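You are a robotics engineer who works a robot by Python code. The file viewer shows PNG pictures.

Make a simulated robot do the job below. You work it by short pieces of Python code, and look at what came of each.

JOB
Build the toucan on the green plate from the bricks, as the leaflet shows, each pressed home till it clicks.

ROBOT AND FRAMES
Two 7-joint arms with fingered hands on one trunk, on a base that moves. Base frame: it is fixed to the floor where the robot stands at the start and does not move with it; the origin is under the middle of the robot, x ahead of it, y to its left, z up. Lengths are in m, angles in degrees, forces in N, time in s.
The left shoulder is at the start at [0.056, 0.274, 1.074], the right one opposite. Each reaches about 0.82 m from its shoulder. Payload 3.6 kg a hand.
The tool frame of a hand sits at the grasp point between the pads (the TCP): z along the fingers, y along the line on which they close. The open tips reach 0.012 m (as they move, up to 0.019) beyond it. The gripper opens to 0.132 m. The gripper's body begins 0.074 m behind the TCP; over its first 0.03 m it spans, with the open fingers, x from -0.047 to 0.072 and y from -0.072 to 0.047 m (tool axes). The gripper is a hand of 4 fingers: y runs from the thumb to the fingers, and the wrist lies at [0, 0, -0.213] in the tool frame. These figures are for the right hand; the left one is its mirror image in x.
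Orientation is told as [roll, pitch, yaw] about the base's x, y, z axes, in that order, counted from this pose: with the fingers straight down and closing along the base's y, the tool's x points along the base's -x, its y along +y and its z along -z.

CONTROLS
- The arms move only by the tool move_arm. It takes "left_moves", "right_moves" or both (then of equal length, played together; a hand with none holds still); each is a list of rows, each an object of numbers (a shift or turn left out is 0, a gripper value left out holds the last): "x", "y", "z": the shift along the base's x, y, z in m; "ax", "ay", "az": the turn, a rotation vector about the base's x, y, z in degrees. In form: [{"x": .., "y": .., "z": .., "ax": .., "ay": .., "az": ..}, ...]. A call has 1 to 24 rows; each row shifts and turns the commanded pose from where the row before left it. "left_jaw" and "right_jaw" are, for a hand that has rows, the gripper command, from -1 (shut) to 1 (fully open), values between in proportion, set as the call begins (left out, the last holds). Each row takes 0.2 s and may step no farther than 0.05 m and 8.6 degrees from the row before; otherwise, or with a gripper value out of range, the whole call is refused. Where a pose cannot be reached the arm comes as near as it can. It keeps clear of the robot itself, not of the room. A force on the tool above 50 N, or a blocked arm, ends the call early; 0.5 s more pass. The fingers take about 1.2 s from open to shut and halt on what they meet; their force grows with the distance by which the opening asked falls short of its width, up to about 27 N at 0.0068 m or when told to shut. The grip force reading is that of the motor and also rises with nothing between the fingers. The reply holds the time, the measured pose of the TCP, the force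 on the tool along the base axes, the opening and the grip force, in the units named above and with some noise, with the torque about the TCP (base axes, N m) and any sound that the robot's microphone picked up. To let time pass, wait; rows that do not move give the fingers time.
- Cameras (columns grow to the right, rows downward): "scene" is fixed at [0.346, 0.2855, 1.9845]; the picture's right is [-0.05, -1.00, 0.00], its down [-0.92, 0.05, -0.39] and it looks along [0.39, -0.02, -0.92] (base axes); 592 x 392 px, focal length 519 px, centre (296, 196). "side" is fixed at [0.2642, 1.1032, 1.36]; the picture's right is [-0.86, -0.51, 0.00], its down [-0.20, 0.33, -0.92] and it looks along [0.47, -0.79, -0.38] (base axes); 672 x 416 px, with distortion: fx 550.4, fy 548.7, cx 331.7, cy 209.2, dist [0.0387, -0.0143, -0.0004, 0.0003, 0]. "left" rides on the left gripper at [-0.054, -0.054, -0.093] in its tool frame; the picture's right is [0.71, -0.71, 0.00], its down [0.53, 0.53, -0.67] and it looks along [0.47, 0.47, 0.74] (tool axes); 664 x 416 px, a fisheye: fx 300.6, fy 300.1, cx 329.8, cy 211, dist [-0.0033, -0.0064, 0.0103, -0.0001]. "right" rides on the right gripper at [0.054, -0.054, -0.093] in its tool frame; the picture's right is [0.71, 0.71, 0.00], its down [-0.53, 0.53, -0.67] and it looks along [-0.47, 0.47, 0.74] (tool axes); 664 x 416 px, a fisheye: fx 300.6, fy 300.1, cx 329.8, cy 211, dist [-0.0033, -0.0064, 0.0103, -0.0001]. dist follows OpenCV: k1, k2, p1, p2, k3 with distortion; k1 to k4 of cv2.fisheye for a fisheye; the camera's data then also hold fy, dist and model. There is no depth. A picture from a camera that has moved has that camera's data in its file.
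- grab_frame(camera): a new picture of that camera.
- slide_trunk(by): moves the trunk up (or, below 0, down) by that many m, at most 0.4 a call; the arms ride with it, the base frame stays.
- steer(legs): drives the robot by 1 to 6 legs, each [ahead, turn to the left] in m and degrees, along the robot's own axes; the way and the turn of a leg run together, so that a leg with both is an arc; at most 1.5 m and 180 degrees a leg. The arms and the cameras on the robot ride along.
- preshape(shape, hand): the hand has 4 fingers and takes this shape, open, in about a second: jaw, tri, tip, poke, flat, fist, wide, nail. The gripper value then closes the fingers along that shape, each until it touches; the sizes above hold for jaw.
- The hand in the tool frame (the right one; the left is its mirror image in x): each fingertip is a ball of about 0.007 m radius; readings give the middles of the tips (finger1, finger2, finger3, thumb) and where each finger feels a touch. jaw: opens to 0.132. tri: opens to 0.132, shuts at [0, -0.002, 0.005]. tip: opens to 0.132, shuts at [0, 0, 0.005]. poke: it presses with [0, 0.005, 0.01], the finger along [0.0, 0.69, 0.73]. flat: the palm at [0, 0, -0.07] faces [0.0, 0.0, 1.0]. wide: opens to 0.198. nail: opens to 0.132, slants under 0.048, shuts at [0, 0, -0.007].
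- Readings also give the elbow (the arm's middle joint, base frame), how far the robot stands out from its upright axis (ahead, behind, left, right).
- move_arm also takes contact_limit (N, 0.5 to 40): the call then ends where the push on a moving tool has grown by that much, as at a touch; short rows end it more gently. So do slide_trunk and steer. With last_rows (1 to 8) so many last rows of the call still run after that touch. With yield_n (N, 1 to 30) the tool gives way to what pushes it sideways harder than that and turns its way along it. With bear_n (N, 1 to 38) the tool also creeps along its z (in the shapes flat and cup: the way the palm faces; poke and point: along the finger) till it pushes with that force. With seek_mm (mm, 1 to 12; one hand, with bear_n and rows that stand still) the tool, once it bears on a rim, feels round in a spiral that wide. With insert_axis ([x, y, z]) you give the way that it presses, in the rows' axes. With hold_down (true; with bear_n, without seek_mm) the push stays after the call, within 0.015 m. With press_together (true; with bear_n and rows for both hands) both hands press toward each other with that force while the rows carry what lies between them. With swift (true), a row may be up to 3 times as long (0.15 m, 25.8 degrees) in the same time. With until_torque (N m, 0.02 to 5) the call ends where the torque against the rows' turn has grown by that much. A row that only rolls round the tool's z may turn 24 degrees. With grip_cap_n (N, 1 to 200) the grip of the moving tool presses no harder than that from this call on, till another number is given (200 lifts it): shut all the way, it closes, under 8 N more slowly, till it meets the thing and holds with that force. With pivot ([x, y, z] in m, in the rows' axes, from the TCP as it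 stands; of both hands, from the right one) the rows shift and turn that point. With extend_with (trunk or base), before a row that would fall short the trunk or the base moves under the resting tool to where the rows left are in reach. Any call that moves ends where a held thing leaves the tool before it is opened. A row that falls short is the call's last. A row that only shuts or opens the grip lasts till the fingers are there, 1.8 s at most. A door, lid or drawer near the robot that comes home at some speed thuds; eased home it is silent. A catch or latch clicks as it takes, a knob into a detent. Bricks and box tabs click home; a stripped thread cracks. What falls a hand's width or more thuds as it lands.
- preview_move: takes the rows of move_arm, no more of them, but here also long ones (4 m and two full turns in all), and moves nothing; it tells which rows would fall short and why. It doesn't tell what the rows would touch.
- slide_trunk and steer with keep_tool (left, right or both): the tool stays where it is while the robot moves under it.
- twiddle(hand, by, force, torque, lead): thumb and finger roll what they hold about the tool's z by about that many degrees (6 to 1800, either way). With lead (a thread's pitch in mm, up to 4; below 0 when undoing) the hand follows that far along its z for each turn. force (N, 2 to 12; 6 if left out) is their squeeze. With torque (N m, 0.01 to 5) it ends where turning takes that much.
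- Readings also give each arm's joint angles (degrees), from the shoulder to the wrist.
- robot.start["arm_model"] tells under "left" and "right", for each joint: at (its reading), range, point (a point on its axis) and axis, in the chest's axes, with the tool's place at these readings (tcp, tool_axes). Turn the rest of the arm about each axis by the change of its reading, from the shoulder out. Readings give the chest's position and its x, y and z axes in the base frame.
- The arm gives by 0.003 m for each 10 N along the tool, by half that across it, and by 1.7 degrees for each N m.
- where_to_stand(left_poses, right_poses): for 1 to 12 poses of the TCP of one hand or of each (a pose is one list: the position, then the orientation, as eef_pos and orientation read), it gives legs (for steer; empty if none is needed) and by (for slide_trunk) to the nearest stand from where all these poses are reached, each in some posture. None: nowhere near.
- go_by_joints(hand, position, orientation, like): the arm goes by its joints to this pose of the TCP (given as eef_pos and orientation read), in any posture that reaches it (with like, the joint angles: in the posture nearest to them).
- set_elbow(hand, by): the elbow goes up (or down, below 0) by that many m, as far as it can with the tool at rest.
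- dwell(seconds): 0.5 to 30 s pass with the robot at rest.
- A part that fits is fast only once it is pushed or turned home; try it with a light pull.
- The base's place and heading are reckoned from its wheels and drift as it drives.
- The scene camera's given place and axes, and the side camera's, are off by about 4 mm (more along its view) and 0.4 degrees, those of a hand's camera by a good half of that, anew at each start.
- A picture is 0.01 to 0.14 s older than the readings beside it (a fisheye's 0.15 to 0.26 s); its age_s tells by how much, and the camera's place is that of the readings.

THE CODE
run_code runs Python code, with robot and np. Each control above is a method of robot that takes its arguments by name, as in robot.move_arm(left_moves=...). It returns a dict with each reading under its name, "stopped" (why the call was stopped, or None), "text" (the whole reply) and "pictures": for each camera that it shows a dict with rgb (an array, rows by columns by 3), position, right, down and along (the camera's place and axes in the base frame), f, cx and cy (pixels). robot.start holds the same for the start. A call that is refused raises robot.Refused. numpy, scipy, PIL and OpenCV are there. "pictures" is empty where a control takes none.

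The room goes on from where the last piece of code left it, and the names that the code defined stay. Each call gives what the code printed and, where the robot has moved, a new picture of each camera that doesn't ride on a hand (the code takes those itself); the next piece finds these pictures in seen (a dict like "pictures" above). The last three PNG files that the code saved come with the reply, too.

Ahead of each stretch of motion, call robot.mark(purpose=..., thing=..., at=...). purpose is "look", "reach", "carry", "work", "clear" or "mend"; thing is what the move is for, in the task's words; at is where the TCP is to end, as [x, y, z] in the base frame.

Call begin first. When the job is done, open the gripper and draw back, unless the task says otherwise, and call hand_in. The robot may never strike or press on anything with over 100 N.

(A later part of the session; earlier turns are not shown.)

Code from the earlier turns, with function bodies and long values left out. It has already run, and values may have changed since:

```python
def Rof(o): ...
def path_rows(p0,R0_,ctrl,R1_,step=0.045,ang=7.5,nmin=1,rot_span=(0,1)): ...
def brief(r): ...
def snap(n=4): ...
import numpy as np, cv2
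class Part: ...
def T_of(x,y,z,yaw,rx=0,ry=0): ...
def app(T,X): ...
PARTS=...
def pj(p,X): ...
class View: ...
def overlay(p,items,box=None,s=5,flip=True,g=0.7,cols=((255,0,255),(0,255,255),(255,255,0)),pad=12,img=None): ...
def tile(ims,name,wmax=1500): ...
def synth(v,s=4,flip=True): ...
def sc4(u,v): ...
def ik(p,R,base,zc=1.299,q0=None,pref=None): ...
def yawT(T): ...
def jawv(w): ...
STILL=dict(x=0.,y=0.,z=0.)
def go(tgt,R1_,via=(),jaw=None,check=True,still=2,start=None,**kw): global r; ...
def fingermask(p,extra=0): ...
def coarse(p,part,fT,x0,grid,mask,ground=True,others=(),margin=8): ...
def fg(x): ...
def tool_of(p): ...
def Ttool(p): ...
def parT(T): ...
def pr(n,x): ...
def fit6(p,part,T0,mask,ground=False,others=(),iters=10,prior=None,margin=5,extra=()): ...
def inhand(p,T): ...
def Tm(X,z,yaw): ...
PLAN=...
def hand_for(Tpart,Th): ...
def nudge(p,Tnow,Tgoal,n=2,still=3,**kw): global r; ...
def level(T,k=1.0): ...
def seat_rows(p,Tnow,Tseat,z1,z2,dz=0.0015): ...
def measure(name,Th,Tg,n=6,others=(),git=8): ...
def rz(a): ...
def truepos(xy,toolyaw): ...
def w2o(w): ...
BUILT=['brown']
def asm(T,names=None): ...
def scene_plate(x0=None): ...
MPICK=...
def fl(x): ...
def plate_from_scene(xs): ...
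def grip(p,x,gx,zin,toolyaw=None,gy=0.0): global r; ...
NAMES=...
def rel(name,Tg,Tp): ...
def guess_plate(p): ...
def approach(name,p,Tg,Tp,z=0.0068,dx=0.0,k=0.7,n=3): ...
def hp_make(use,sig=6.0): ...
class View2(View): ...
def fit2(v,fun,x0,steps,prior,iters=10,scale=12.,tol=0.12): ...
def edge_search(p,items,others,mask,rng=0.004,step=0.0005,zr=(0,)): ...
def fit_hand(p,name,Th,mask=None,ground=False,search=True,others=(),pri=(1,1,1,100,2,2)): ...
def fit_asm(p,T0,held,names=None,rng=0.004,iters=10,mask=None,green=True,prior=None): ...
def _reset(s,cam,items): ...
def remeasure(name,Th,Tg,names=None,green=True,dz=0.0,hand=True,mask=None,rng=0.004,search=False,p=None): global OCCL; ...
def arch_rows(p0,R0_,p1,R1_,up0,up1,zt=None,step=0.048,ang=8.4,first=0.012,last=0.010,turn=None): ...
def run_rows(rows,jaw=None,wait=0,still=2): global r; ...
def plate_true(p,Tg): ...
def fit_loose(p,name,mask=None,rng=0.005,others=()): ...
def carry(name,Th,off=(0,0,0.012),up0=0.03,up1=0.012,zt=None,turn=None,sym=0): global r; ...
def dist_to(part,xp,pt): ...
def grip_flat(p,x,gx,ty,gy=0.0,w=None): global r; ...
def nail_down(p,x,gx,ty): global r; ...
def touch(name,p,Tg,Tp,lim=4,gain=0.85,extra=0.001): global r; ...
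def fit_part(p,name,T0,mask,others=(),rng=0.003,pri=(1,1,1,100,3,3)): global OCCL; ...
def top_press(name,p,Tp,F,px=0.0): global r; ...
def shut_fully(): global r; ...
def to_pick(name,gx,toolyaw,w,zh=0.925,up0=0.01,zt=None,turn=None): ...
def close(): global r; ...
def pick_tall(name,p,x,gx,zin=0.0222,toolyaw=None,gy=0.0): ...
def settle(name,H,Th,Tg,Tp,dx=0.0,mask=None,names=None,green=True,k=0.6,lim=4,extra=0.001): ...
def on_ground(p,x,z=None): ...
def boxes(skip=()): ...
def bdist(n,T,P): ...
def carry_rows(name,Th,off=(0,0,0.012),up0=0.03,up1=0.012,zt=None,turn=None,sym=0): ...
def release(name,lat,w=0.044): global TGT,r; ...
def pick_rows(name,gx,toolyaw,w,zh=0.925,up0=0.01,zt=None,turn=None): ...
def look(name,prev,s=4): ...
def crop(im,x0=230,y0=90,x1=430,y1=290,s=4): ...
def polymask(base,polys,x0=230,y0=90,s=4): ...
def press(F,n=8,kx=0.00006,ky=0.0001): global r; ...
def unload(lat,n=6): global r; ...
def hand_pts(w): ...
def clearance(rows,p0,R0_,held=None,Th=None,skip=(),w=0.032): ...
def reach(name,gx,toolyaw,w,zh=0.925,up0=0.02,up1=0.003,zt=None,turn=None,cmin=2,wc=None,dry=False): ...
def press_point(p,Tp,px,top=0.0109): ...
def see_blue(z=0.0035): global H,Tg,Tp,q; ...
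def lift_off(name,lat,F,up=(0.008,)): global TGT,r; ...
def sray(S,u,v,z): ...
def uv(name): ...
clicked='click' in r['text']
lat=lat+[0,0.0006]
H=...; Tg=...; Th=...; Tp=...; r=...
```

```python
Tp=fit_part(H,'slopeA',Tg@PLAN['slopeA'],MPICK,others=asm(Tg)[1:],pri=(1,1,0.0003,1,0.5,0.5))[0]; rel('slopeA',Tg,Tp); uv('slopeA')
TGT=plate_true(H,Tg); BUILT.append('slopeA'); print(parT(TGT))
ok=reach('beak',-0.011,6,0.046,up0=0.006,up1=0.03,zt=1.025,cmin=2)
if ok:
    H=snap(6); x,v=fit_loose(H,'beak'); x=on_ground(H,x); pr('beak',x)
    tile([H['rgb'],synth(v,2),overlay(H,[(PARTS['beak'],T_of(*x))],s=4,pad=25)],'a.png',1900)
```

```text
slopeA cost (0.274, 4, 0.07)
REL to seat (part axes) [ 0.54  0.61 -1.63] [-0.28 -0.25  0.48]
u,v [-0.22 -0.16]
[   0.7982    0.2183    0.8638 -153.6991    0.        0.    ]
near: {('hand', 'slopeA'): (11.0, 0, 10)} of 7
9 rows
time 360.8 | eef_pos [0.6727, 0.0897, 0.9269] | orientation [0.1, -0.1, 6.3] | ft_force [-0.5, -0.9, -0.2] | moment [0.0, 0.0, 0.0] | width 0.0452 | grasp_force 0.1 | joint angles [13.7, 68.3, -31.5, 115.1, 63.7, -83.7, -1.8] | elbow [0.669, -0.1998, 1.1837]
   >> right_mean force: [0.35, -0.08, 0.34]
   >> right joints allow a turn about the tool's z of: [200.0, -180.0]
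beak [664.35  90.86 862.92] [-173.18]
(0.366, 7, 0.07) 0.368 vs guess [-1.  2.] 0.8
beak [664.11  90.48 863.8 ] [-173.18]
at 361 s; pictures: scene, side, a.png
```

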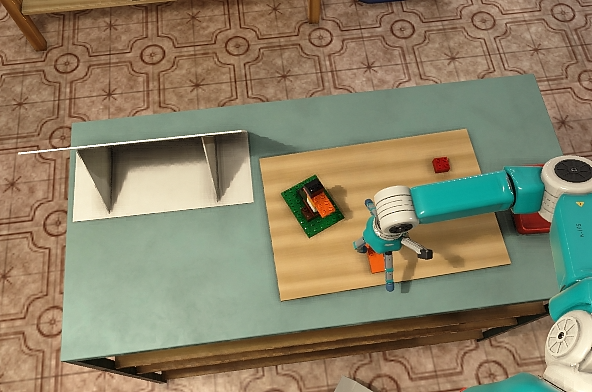

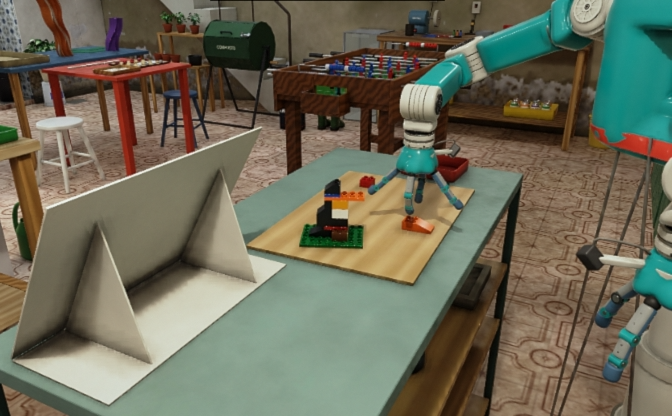

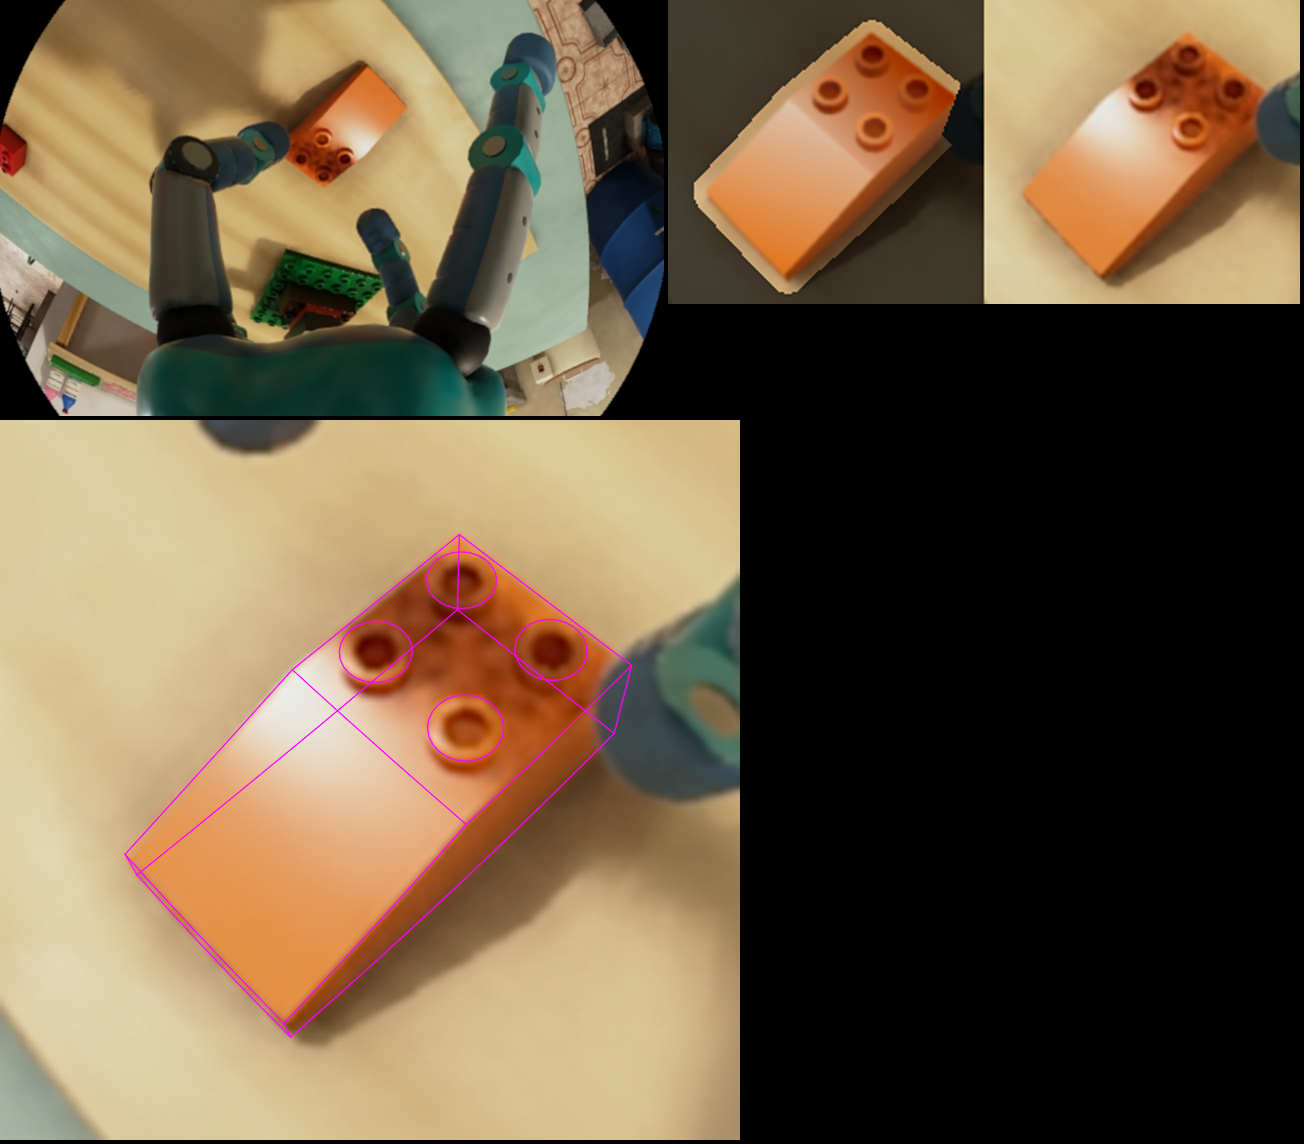

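```python
ok,Th=pick_tall('beak',H,x,-0.012,zin=0.0228,toolyaw=x[3]+180)
if ok:
    kw=dict(off=(0.007,0,0.0115),up0=0.085,up1=0.022,zt=1.035)
    c=carry_rows('beak',Th,**kw)
    if c>3:
        ok=carry('beak',Th,**kw)
        H=snap(6); H,Th,Tg,Tp=remeasure('beak',Th,guess_plate(H),p=H)
        tile([H['rgb'],overlay(H,[(PARTS['green'],Tg),(PARTS['slopeA'],Tg@PLAN['slopeA']),(PARTS['beak'],Tp)],s=3,pad=10)],'a.png',1900)
```

```text
time 361.7 | eef_pos [0.6738, 0.0893, 0.8868] | orientation [0.1, 0.0, 6.9] | ft_force [-0.1, -0.7, 0.1] | moment [0.03, 0.0, 0.0] | width 0.0452 | grasp_force 0.1 | joint angles [12.9, 64.6, -34.7, 110.2, 59.3, -80.2, -4.2] | elbow [0.6613, -0.1942, 1.1669]
   >> right joints allow a turn about the tool's z of: [220.0, -180.0]
time 363.2 | eef_pos [0.6737, 0.0893, 0.887] | orientation [0.1, 0.0, 6.9] | ft_force [0.0, -0.2, -0.3] | moment [0.01, 0.0, -0.02] | width 0.0285 | grasp_force 27.9 | joint angles [12.9, 64.6, -34.7, 110.2, 59.3, -80.2, -4.1] | elbow [0.6613, -0.1942, 1.1669]
   >> right_mean force: [-0.05, -0.04, 0.16]
   >> right_touch: [-, [0.0006, 0.0159, 0.0049], -, [0.0012, -0.0151, 0.004]]
   >> right joints allow a turn about the tool's z of: [220.0, -180.0]
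[[0.0873, 0.0, -0.0028], [0.0011, 0.0189, 0.0054], [-0.0889, -0.0001, -0.0029], [-0.0001, -0.0185, 0.0046]]
in hand [ -9.17   0.54 -21.66] [-180.26    0.73    0.02]
   cost (0.385, 4, 0.07) sd [0.11 0.14 0.16 0.14 0.26 0.21]
to [0.7593 0.1985 0.993 ] 26.563419558629672
near: {('hand', 'jaw'): (14.2, 7, 10), ('hand', 'blue'): (14.6, 7, 14), ('hand', 'slopeA'): (4.3, 7, 15), ('held', 'jaw'): (8.1, 7), ('held', 'yellow'): (14.5, 7), ('held', 'blue'): (5.1, 7), ('held', 'slopeA'): (4.6, 6)} of 8
to [0.7593 0.1985 0.993 ] 26.563419558629672
11 rows
time 365.7 | eef_pos [0.7606, 0.1994, 0.9916] | orientation [-0.2, 0.0, 26.5] | ft_force [-0.7, 0.3, -0.6] | moment [-0.02, 0.02, -0.02] | width 0.0284 | grasp_force 27.0 | joint angles [40.2, 59.3, -36.8, 87.3, 69.6, -92.9, -34.1] | elbow [0.694, -0.0844, 1.2013]
   >> right_mean force: [0.15, 0.37, -0.07]
   >> right_touch: [-, [-0.0003, 0.0157, 0.0049], -, [0.0004, -0.0151, 0.0043]]
   >> right joints allow a turn about the tool's z of: [220.0, -140.0]
plate [799.77 219.38 862.45] [-153.8     0.39   -0.03]
   search [-1.  0.  0.] 0.34 cost (0.257, 10, 0.23) sd [0.07 0.09 0.1  0.08 0.07 0.07]
in hand [ -8.6    0.63 -21.68] [178.98   0.68   1.26]
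   cost (0.485, 6, 0.07) sd [0.08 0.1  0.12 0.15 0.24 0.2 ]
REL to seat (part axes) [4.84 0.86 9.6 ] [-0.84  0.44  1.3 ]
at 366 s; pictures: scene, side, b.png, a.png
```

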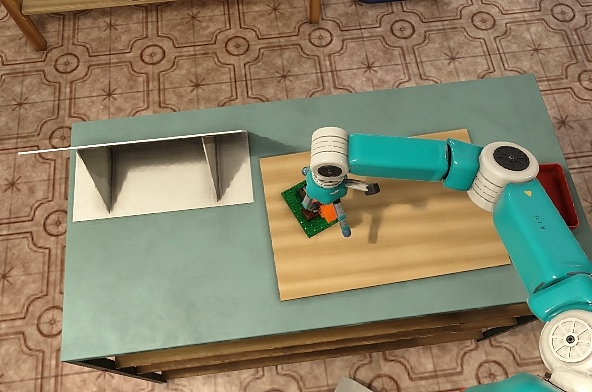

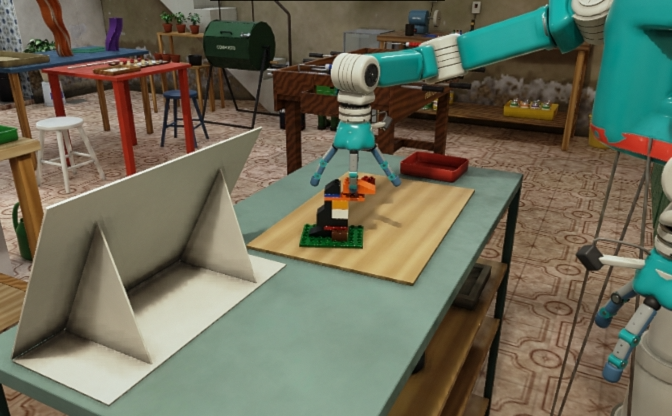

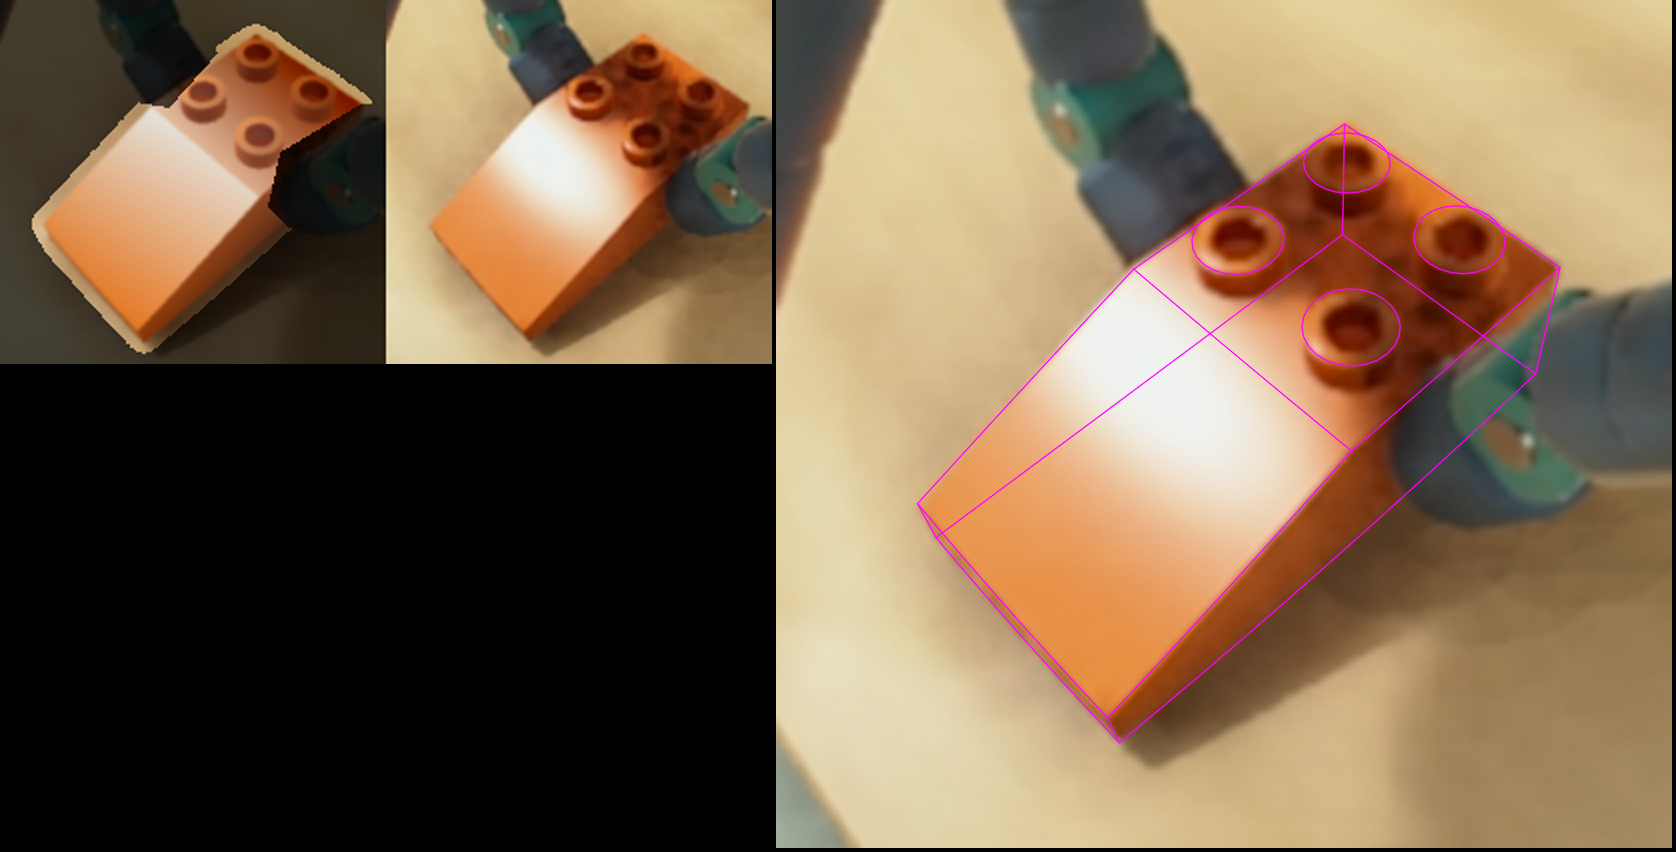

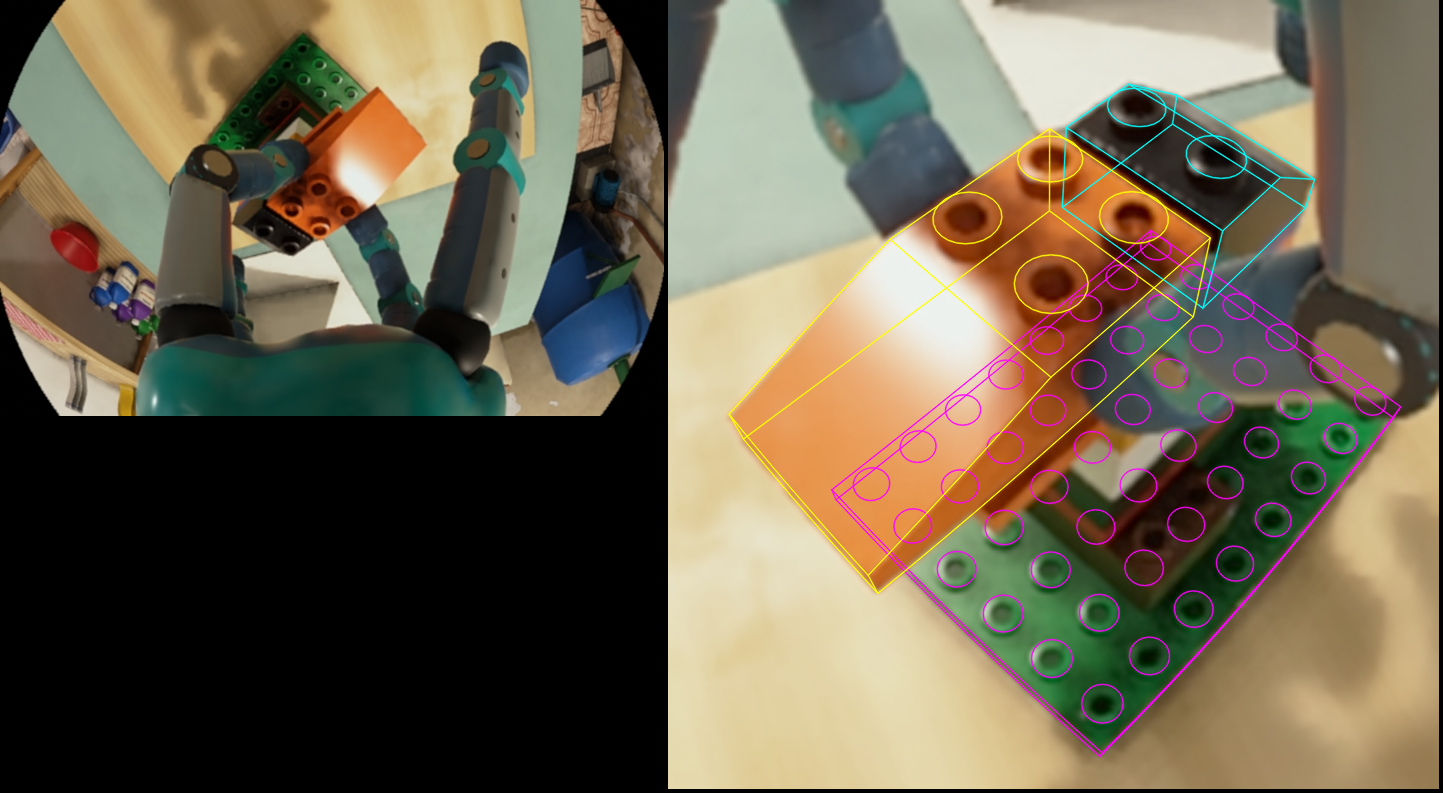

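```python
ok,H,Th,Tg,Tp=settle('beak',H,Th,Tg,Tp,dx=0.0013,k=0.5,lim=3)
def uvb():
    x=parT(np.linalg.inv(Tg@PLAN['beak'])@Tp)*1000; print('u,v (hand axes)',np.round([-x[0]+0.42*x[2],-x[1]+0.47*x[2]],2))
print(ok); uvb(); look('beak',['jaw','slopeA'],s=4)
```

```text
shift [ 3.01  2.47 -2.51] turn [-0.09  0.69  0.84]
time 367.0 | eef_pos [0.7645, 0.2003, 0.9899] | orientation [0.0, 0.5, 27.3] | ft_force [0.1, -0.5, 0.7] | moment [0.0, -0.01, 0.0] | width 0.0284 | grasp_force 27.4 | joint angles [40.8, 58.8, -37.0, 85.5, 69.9, -92.9, -36.2] | elbow [0.6909, -0.0815, 1.2009]
   >> right_mean force: [0.03, 0.21, -0.22]
   >> right_touch: [-, [-0.0005, 0.0154, 0.0049], -, [0.0, -0.0136, 0.0039]]
   >> right joints allow a turn about the tool's z of: [220.0, -140.0]
plate [801.31 218.82 863.45] [-153.9     0.5    -0.16]
   search [ 1.5 -0.5  1.5] 0.338 cost (0.234, 5, 0.12) sd [0.07 0.08 0.1  0.08 0.07 0.07]
in hand [ -8.64   0.53 -21.57] [178.85   0.8    1.39]
   cost (0.444, 3, 0.04) sd [0.09 0.1  0.12 0.14 0.24 0.21]
REL to seat (part axes) [1.87 0.21 8.47] [0.07 0.38 0.9 ]
correction [ 1.35  0.83 -2.01] -0.07
time 369.0 | eef_pos [0.764, 0.202, 0.9841] | orientation [0.1, 0.5, 27.3] | ft_force [-0.6, -0.6, 1.6] | moment [0.02, 0.02, -0.01] | width 0.0285 | grasp_force 27.3 | joint angles [40.8, 58.3, -37.3, 84.5, 69.5, -92.3, -36.7] | elbow [0.691, -0.0786, 1.199]
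   >> right_touch: [-, [0.0001, 0.0161, 0.0049], -, [0.0003, -0.0153, 0.0043]]
   >> right joints allow a turn about the tool's z of: [220.0, -130.0]
   >> stopped in row 7 (right hand): the force on the tool changed by as much as was asked; the commanded pose now lies on the row's line, as far along as the tool got
plate [798.97 220.12 863.4 ] [-153.5     0.45   -0.05]
   search [-2.   1.5 -0.8] 0.324 cost (0.277, 5, 0.06) sd [0.07 0.08 0.09 0.08 0.06 0.07]
in hand [ -8.81   0.67 -21.33] [178.82   0.7    0.84]
   cost (0.502, 3, 0.08) sd [0.09 0.12 0.13 0.15 0.26 0.21]
REL to seat (part axes) [-0.03  0.14  3.63] [-0.38  0.27  0.4 ]
True
u,v (hand axes) [1.56 1.56]
at 369 s; pictures: scene, side, a.png
```

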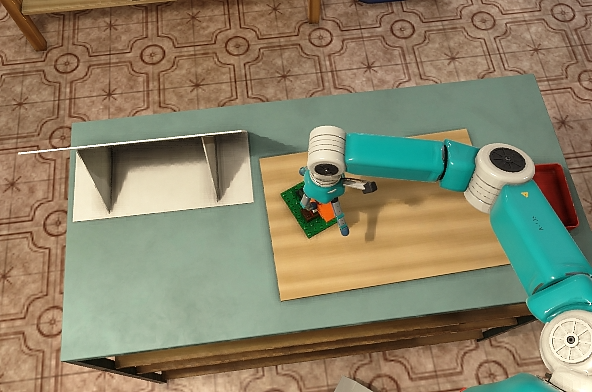

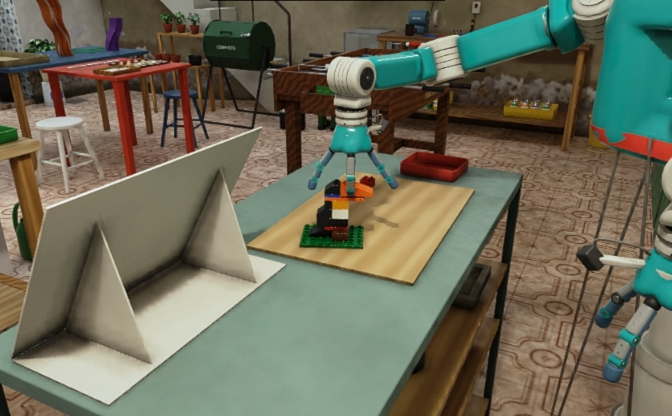

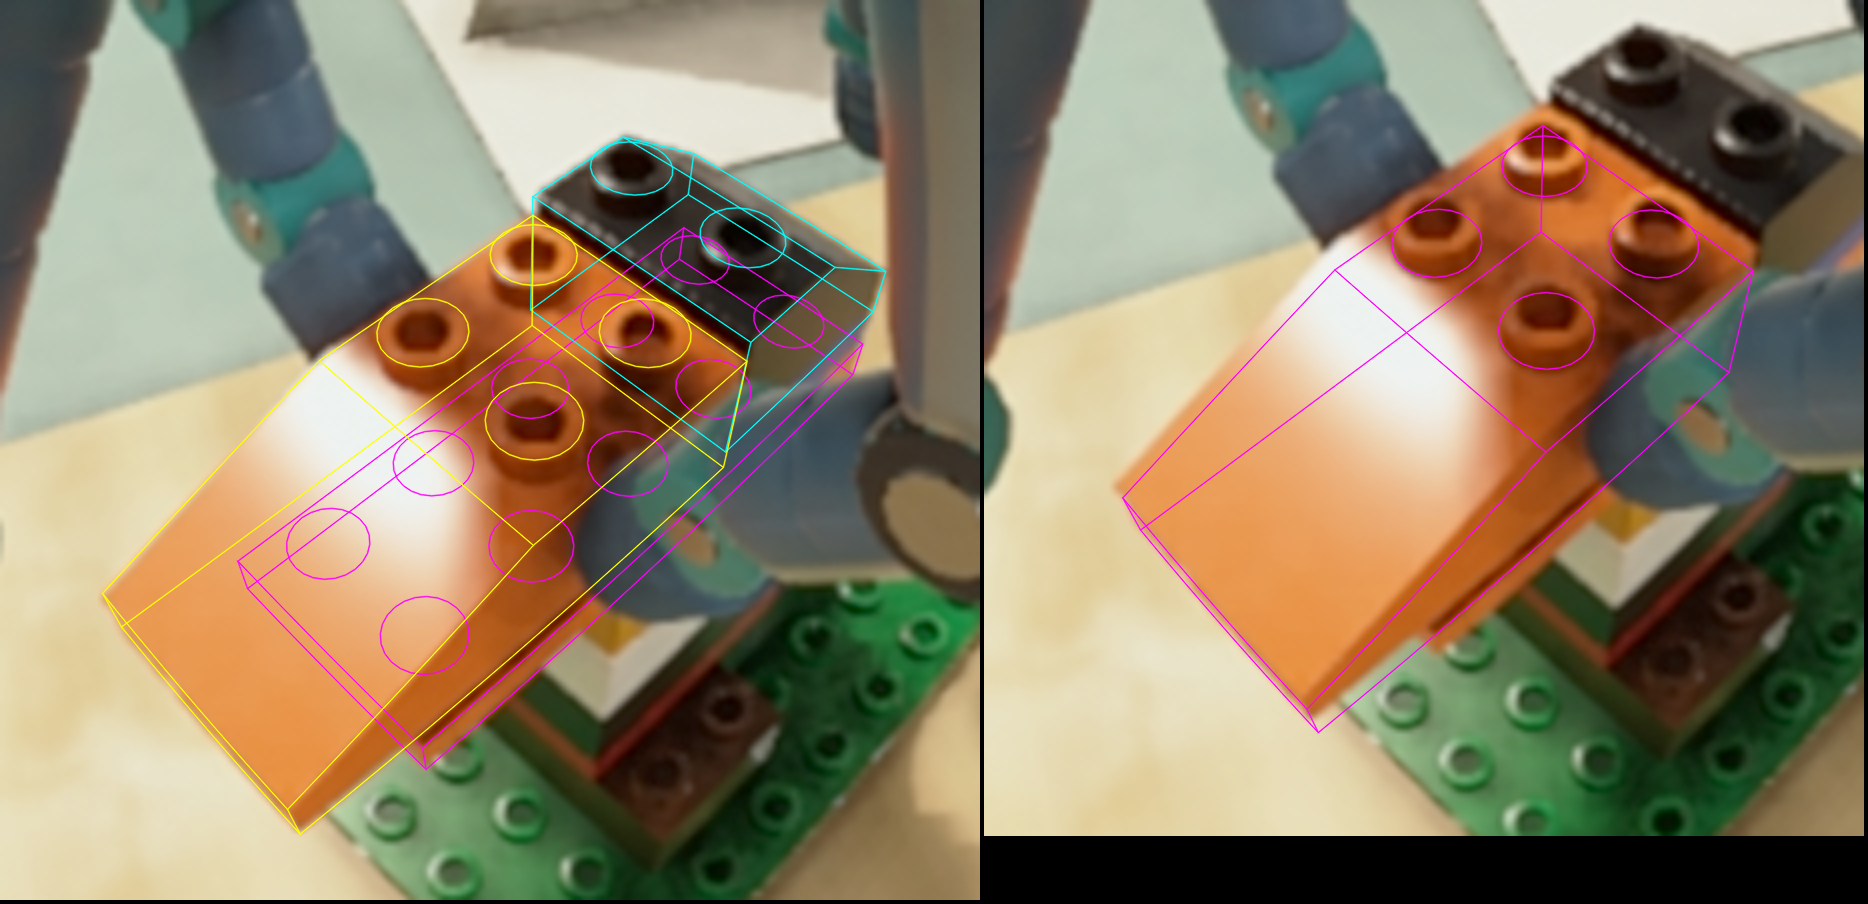

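```python
robot.mark(purpose='work',thing=NAMES['beak'],at=[0.764,0.202,0.978])
clicked,lat=press(32,n=7,kx=0.00003,ky=0.00008)
H,Th,Tg,Tp=remeasure('beak',Th,Tg,dz=0.003,search=True)
print(clicked); uvb(); look('beak',['jaw','slopeA'],s=4)
```

```text
time 370.6 | eef_pos [0.7642, 0.2028, 0.9787] | orientation [0.4, -0.4, 27.4] | ft_force [-0.4, -1.1, 29.2] | moment [0.02, -0.04, 0.01] | width 0.0317 | grasp_force 27.1 | joint angles [39.9, 57.9, -37.4, 84.2, 68.4, -90.7, -36.9] | elbow [0.6905, -0.0794, 1.1937]
   >> right_mean force: [-0.42, -0.92, 28.27]
   >> right_touch: [-, [0.0008, 0.0158, 0.0034], -, [0.0003, -0.0164, 0.0032]]
   >> right joints allow a turn about the tool's z of: [230.0, -130.0]
   >> heard: click
[[0.0842, 0.0, 0.0001], [0.0002, 0.0191, 0.0028], [-0.0757, -0.0003, 0.0035], [-0.0005, -0.0179, 0.0029]]
plate [798.81 219.89 863.56] [-153.47    0.43   -0.02]
   search [0. 0. 0.] 0.338 cost (0.245, 4, 0.03) sd [0.07 0.08 0.09 0.08 0.06 0.06]
in hand [ -8.91   0.5  -18.07] [178.76   1.02   0.8 ]
   cost (0.449, 4, 0.09) sd [0.1  0.11 0.13 0.14 0.24 0.19]
REL to seat (part axes) [0.13 0.37 0.3 ] [-0.47  0.17  1.12]
True
u,v (hand axes) [-0.01 -0.23]
at 371 s; pictures: scene, side, a.png
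```

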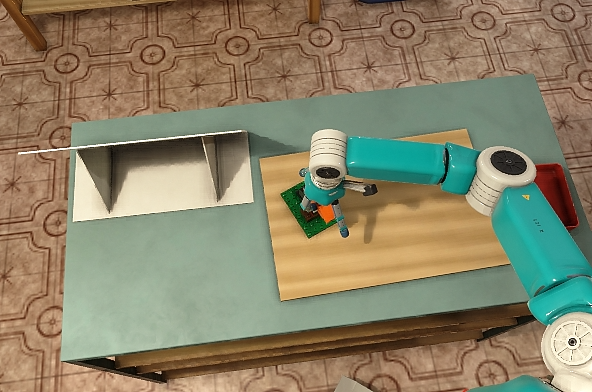

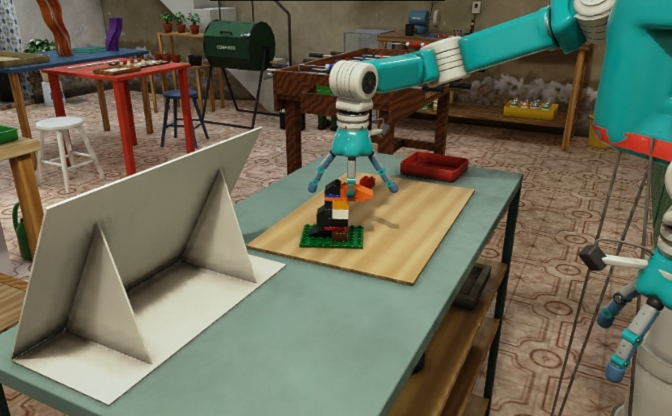

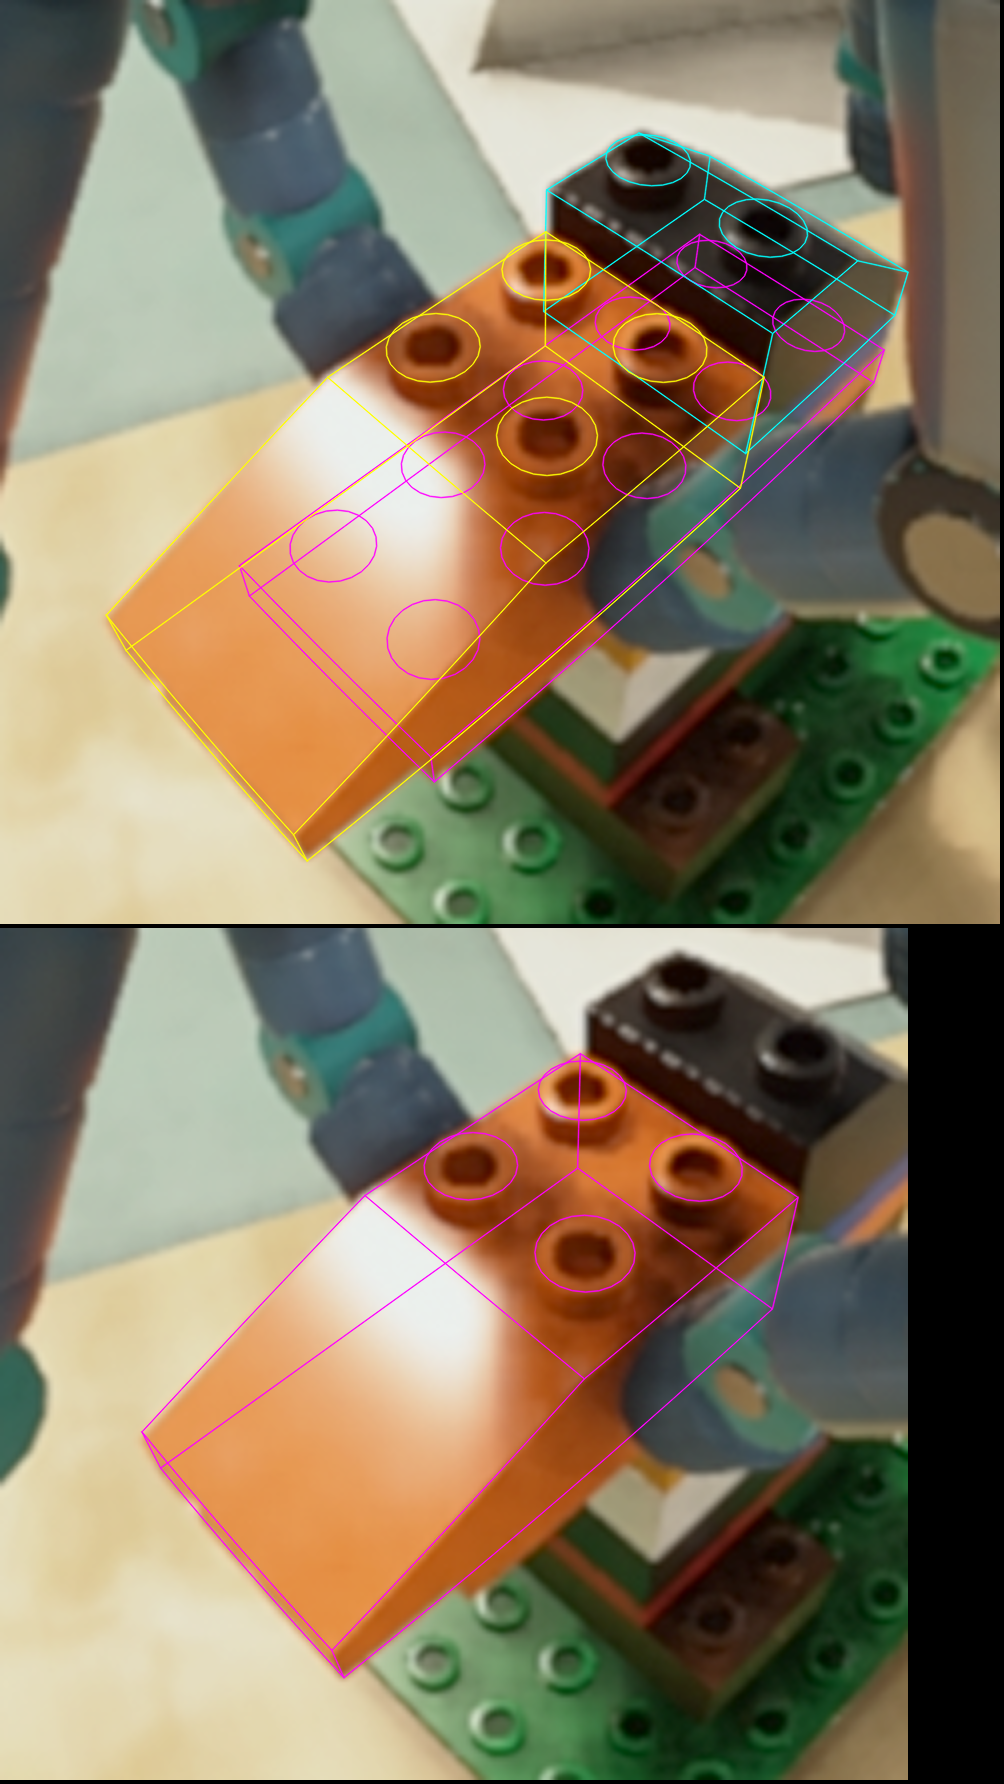

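```python
unload(lat)
H,Th,Tg,Tp=remeasure('beak',Th,Tg,dz=-0.001,search=True); uvb(); G0=inhand(H,Tg); pr('green in hand',parT(G0)); z0=r['right_eef_pos'][2]
if abs(r['right_ft_force'][2])<4:
    robot.mark(purpose='work',thing=NAMES['beak'],at=[0.764,0.2025,z0+0.004])
    r=robot.move_arm(right_moves=[dict(z=0.0015)]*3+[STILL]*3,contact_limit=7); brief(r)
    H,Th,Tg,Tp=remeasure('beak',Th,Tg,search=True); uvb(); G1=inhand(H,Tg); pr('green in hand',parT(G1)); print('rose',r['right_eef_pos'][2]-z0)
    look('beak',['jaw','slopeA'],s=3)
```

```text
time 372.0 | eef_pos [0.7641, 0.202, 0.9799] | orientation [0.1, 0.5, 27.3] | ft_force [0.4, 0.6, 2.3] | moment [0.02, 0.04, 0.01] | width 0.0308 | grasp_force 26.9 | joint angles [40.4, 58.0, -37.4, 84.3, 69.1, -91.9, -36.8] | elbow [0.6885, -0.0779, 1.1965]
   >> right_mean force: [-0.8, 0.77, 2.68]
   >> right_touch: [-, [-0.0001, 0.016, 0.0044], -, [-0.0002, -0.0159, 0.0035]]
   >> right joints allow a turn about the tool's z of: [220.0, -130.0]
plate [799.47 220.9  863.79] [-153.47    0.48   -0.14]
   search [0.5 1.  0.8] 0.332 cost (0.257, 8, 0.06) sd [0.06 0.08 0.09 0.08 0.06 0.07]
in hand [ -8.9   -0.23 -19.86] [178.63   1.29   1.56]
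   cost (0.47, 9, 0.06) sd [0.1  0.11 0.13 0.15 0.25 0.21]
REL to seat (part axes) [0.32 0.75 0.6 ] [-0.62  0.8   1.13]
u,v (hand axes) [-0.07 -0.47]
green in hand [  40.14   -0.95 -116.1 ] [179.25   0.49   0.43]
time 373.4 | eef_pos [0.764, 0.2018, 0.9819] | orientation [0.0, 0.6, 27.3] | ft_force [0.8, -0.7, -0.4] | moment [0.01, 0.02, -0.03] | width 0.0304 | grasp_force 27.1 | joint angles [40.6, 58.2, -37.3, 84.5, 69.3, -92.3, -36.7] | elbow [0.6936, -0.0783, 1.1964]
   >> right_mean force: [0.18, 0.4, -0.74]
   >> right_touch: [-, [-0.0001, 0.0163, 0.0039], -, [0.0009, -0.0167, 0.0047]]
   >> right joints allow a turn about the tool's z of: [220.0, -130.0]
plate [797.18 218.15 866.47] [-153.45    0.38   -1.42]
   search [-1.5 -2.   1.5] 0.291 cost (0.255, 10, 0.35) sd [0.07 0.09 0.1  0.08 0.06 0.07]
in hand [ -9.16  -0.21 -19.98] [178.68   0.98   0.15]
   cost (0.462, 7, 0.06) sd [0.1  0.11 0.13 0.14 0.25 0.22]
REL to seat (part axes) [-0.08  0.44  0.32] [-0.59  0.61  0.97]
u,v (hand axes) [ 0.21 -0.29]
green in hand [  37.38   -0.97 -116.97] [179.26   0.35  -0.82]
rose 0.0020000000000000018
at 373 s; pictures: scene, side, a.png
```

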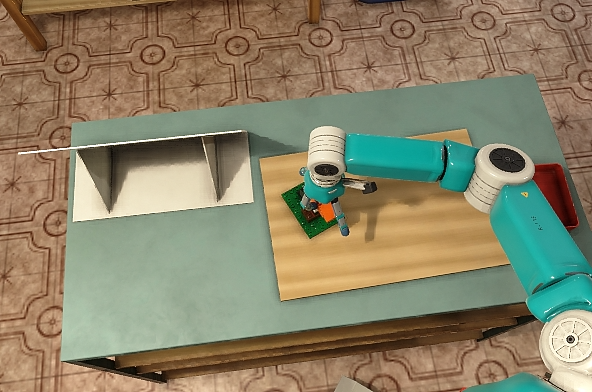

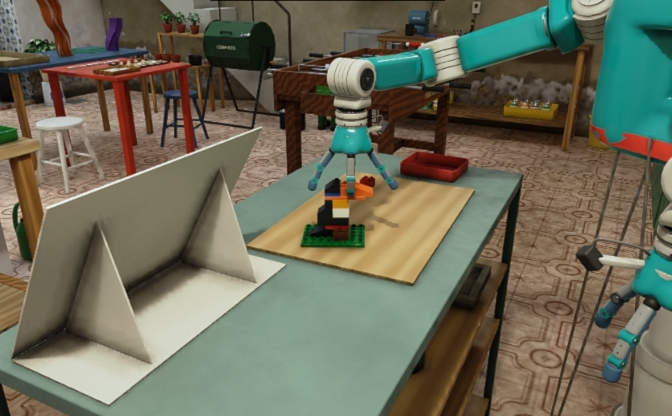

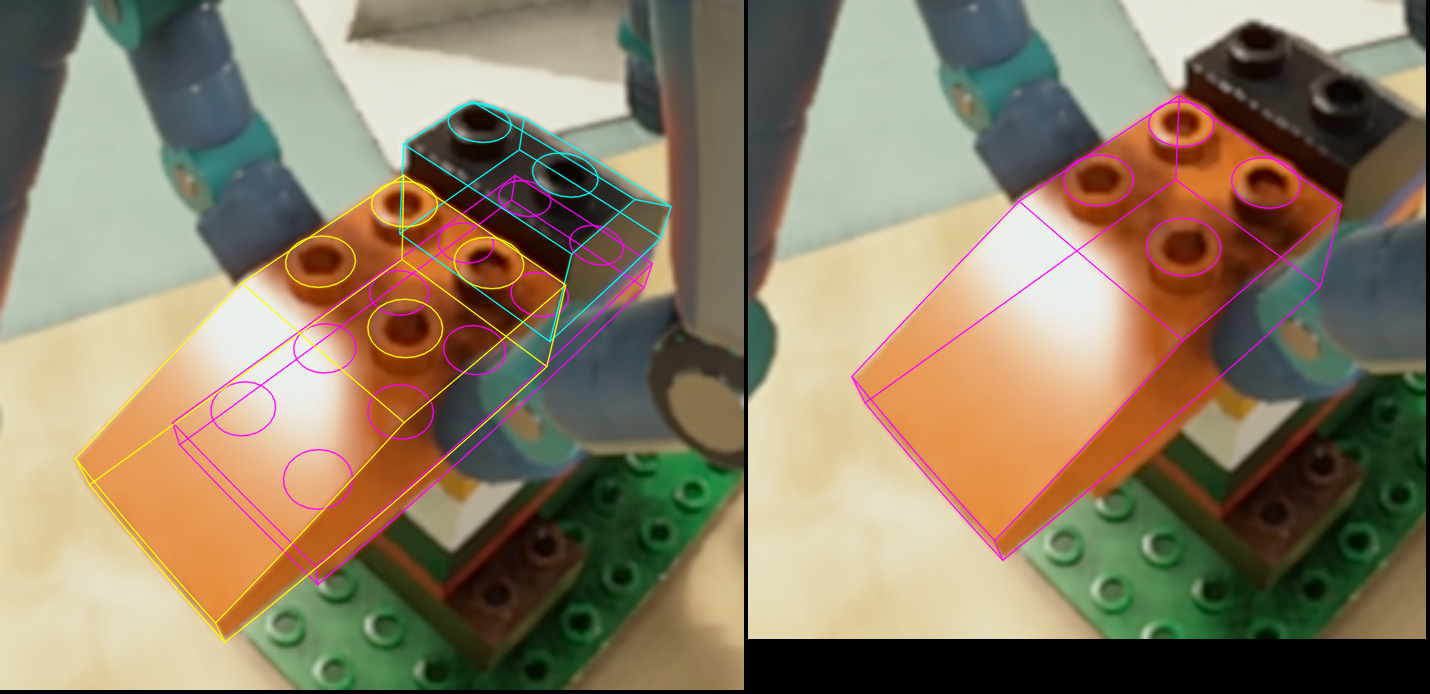

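```python
robot.mark(purpose='clear',thing='toucan',at=[0.68,0.0,1.09])
r=robot.move_arm(right_moves=[dict(z=-0.0015)]*2+[STILL]); brief(r)
BUILT.append('beak')
if abs(r['right_ft_force'][2])<5:
    r=robot.move_arm(right_moves=[STILL,STILL,STILL,dict(z=0.005),dict(z=0.010),dict(z=0.014)],right_jaw=jawv(0.05)); brief(r)
    H=snap(8); Tg,vg=fit_asm(H,guess_plate(H),[],mask=MPICK); TGT=plate_true(H,Tg); print(parT(TGT))
    tile([H['rgb'],overlay(H,[(PARTS['green'],Tg),(PARTS['slopeA'],Tg@PLAN['slopeA']),(PARTS['beak'],Tg@PLAN['beak'])],s=3,pad=10)],'a.png',1900)
    p0,R_0=tool_of(H)
    rows=path_rows(p0,R_0,[p0+[0,0,0.07],[0.70,0.08,1.09],[0.66,-0.02,1.09]],Rof([0,0,27]),step=0.04)
    c=clearance(rows,p0,R_0,w=0.08)
    if c>2: run_rows(rows,jaw=0.132)
```

```text
time 374.1 | eef_pos [0.7652, 0.2017, 0.9799] | orientation [0.0, 0.5, 27.3] | ft_force [0.2, -0.2, -0.3] | moment [0.02, 0.0, -0.01] | width 0.0304 | grasp_force 26.9 | joint angles [40.4, 58.0, -37.4, 84.3, 69.2, -92.0, -36.8] | elbow [0.6921, -0.0776, 1.1995]
   >> right_touch: [-, [0.0002, 0.0157, 0.0043], -, [-0.0005, -0.0164, 0.0038]]
   >> right joints allow a turn about the tool's z of: [220.0, -130.0]
time 376.6 | eef_pos [0.765, 0.2021, 1.0088] | orientation [0.0, 0.5, 27.3] | ft_force [-0.3, -0.2, 0.2] | moment [0.0, 0.02, 0.01] | width 0.0508 | grasp_force 0.1 | joint angles [42.1, 59.7, -36.1, 86.3, 71.1, -95.1, -35.7] | elbow [0.6967, -0.0779, 1.2103]
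   >> right joints allow a turn about the tool's z of: [220.0, -140.0]
plate [799.72 218.74 864.15] [-153.12    0.55   -0.19]
   search [-0.5 -0.5  1.5] 0.335 cost (0.301, 10, 0.17) sd [0.05 0.07 0.1  0.07 0.07 0.07]
[   0.7978    0.2177    0.8638 -153.1198    0.        0.    ]
near: {} of 8
10 rows
time 379.4 | eef_pos [0.6587, -0.023, 1.0926] | orientation [0.2, 0.2, 26.9] | ft_force [-0.4, -0.1, 0.0] | moment [0.02, -0.02, -0.02] | width 0.1315 | grasp_force 0.0 | joint angles [-31.1, 86.9, 29.7, 134.3, 90.1, -90.1, -27.4] | elbow [0.6265, -0.3106, 1.3076]
   >> right_mean force: [-0.22, -0.06, 0.05]
   >> right joints allow a turn about the tool's z of: [200.0, -140.0]
at 379 s; pictures: scene, side, a.png
```

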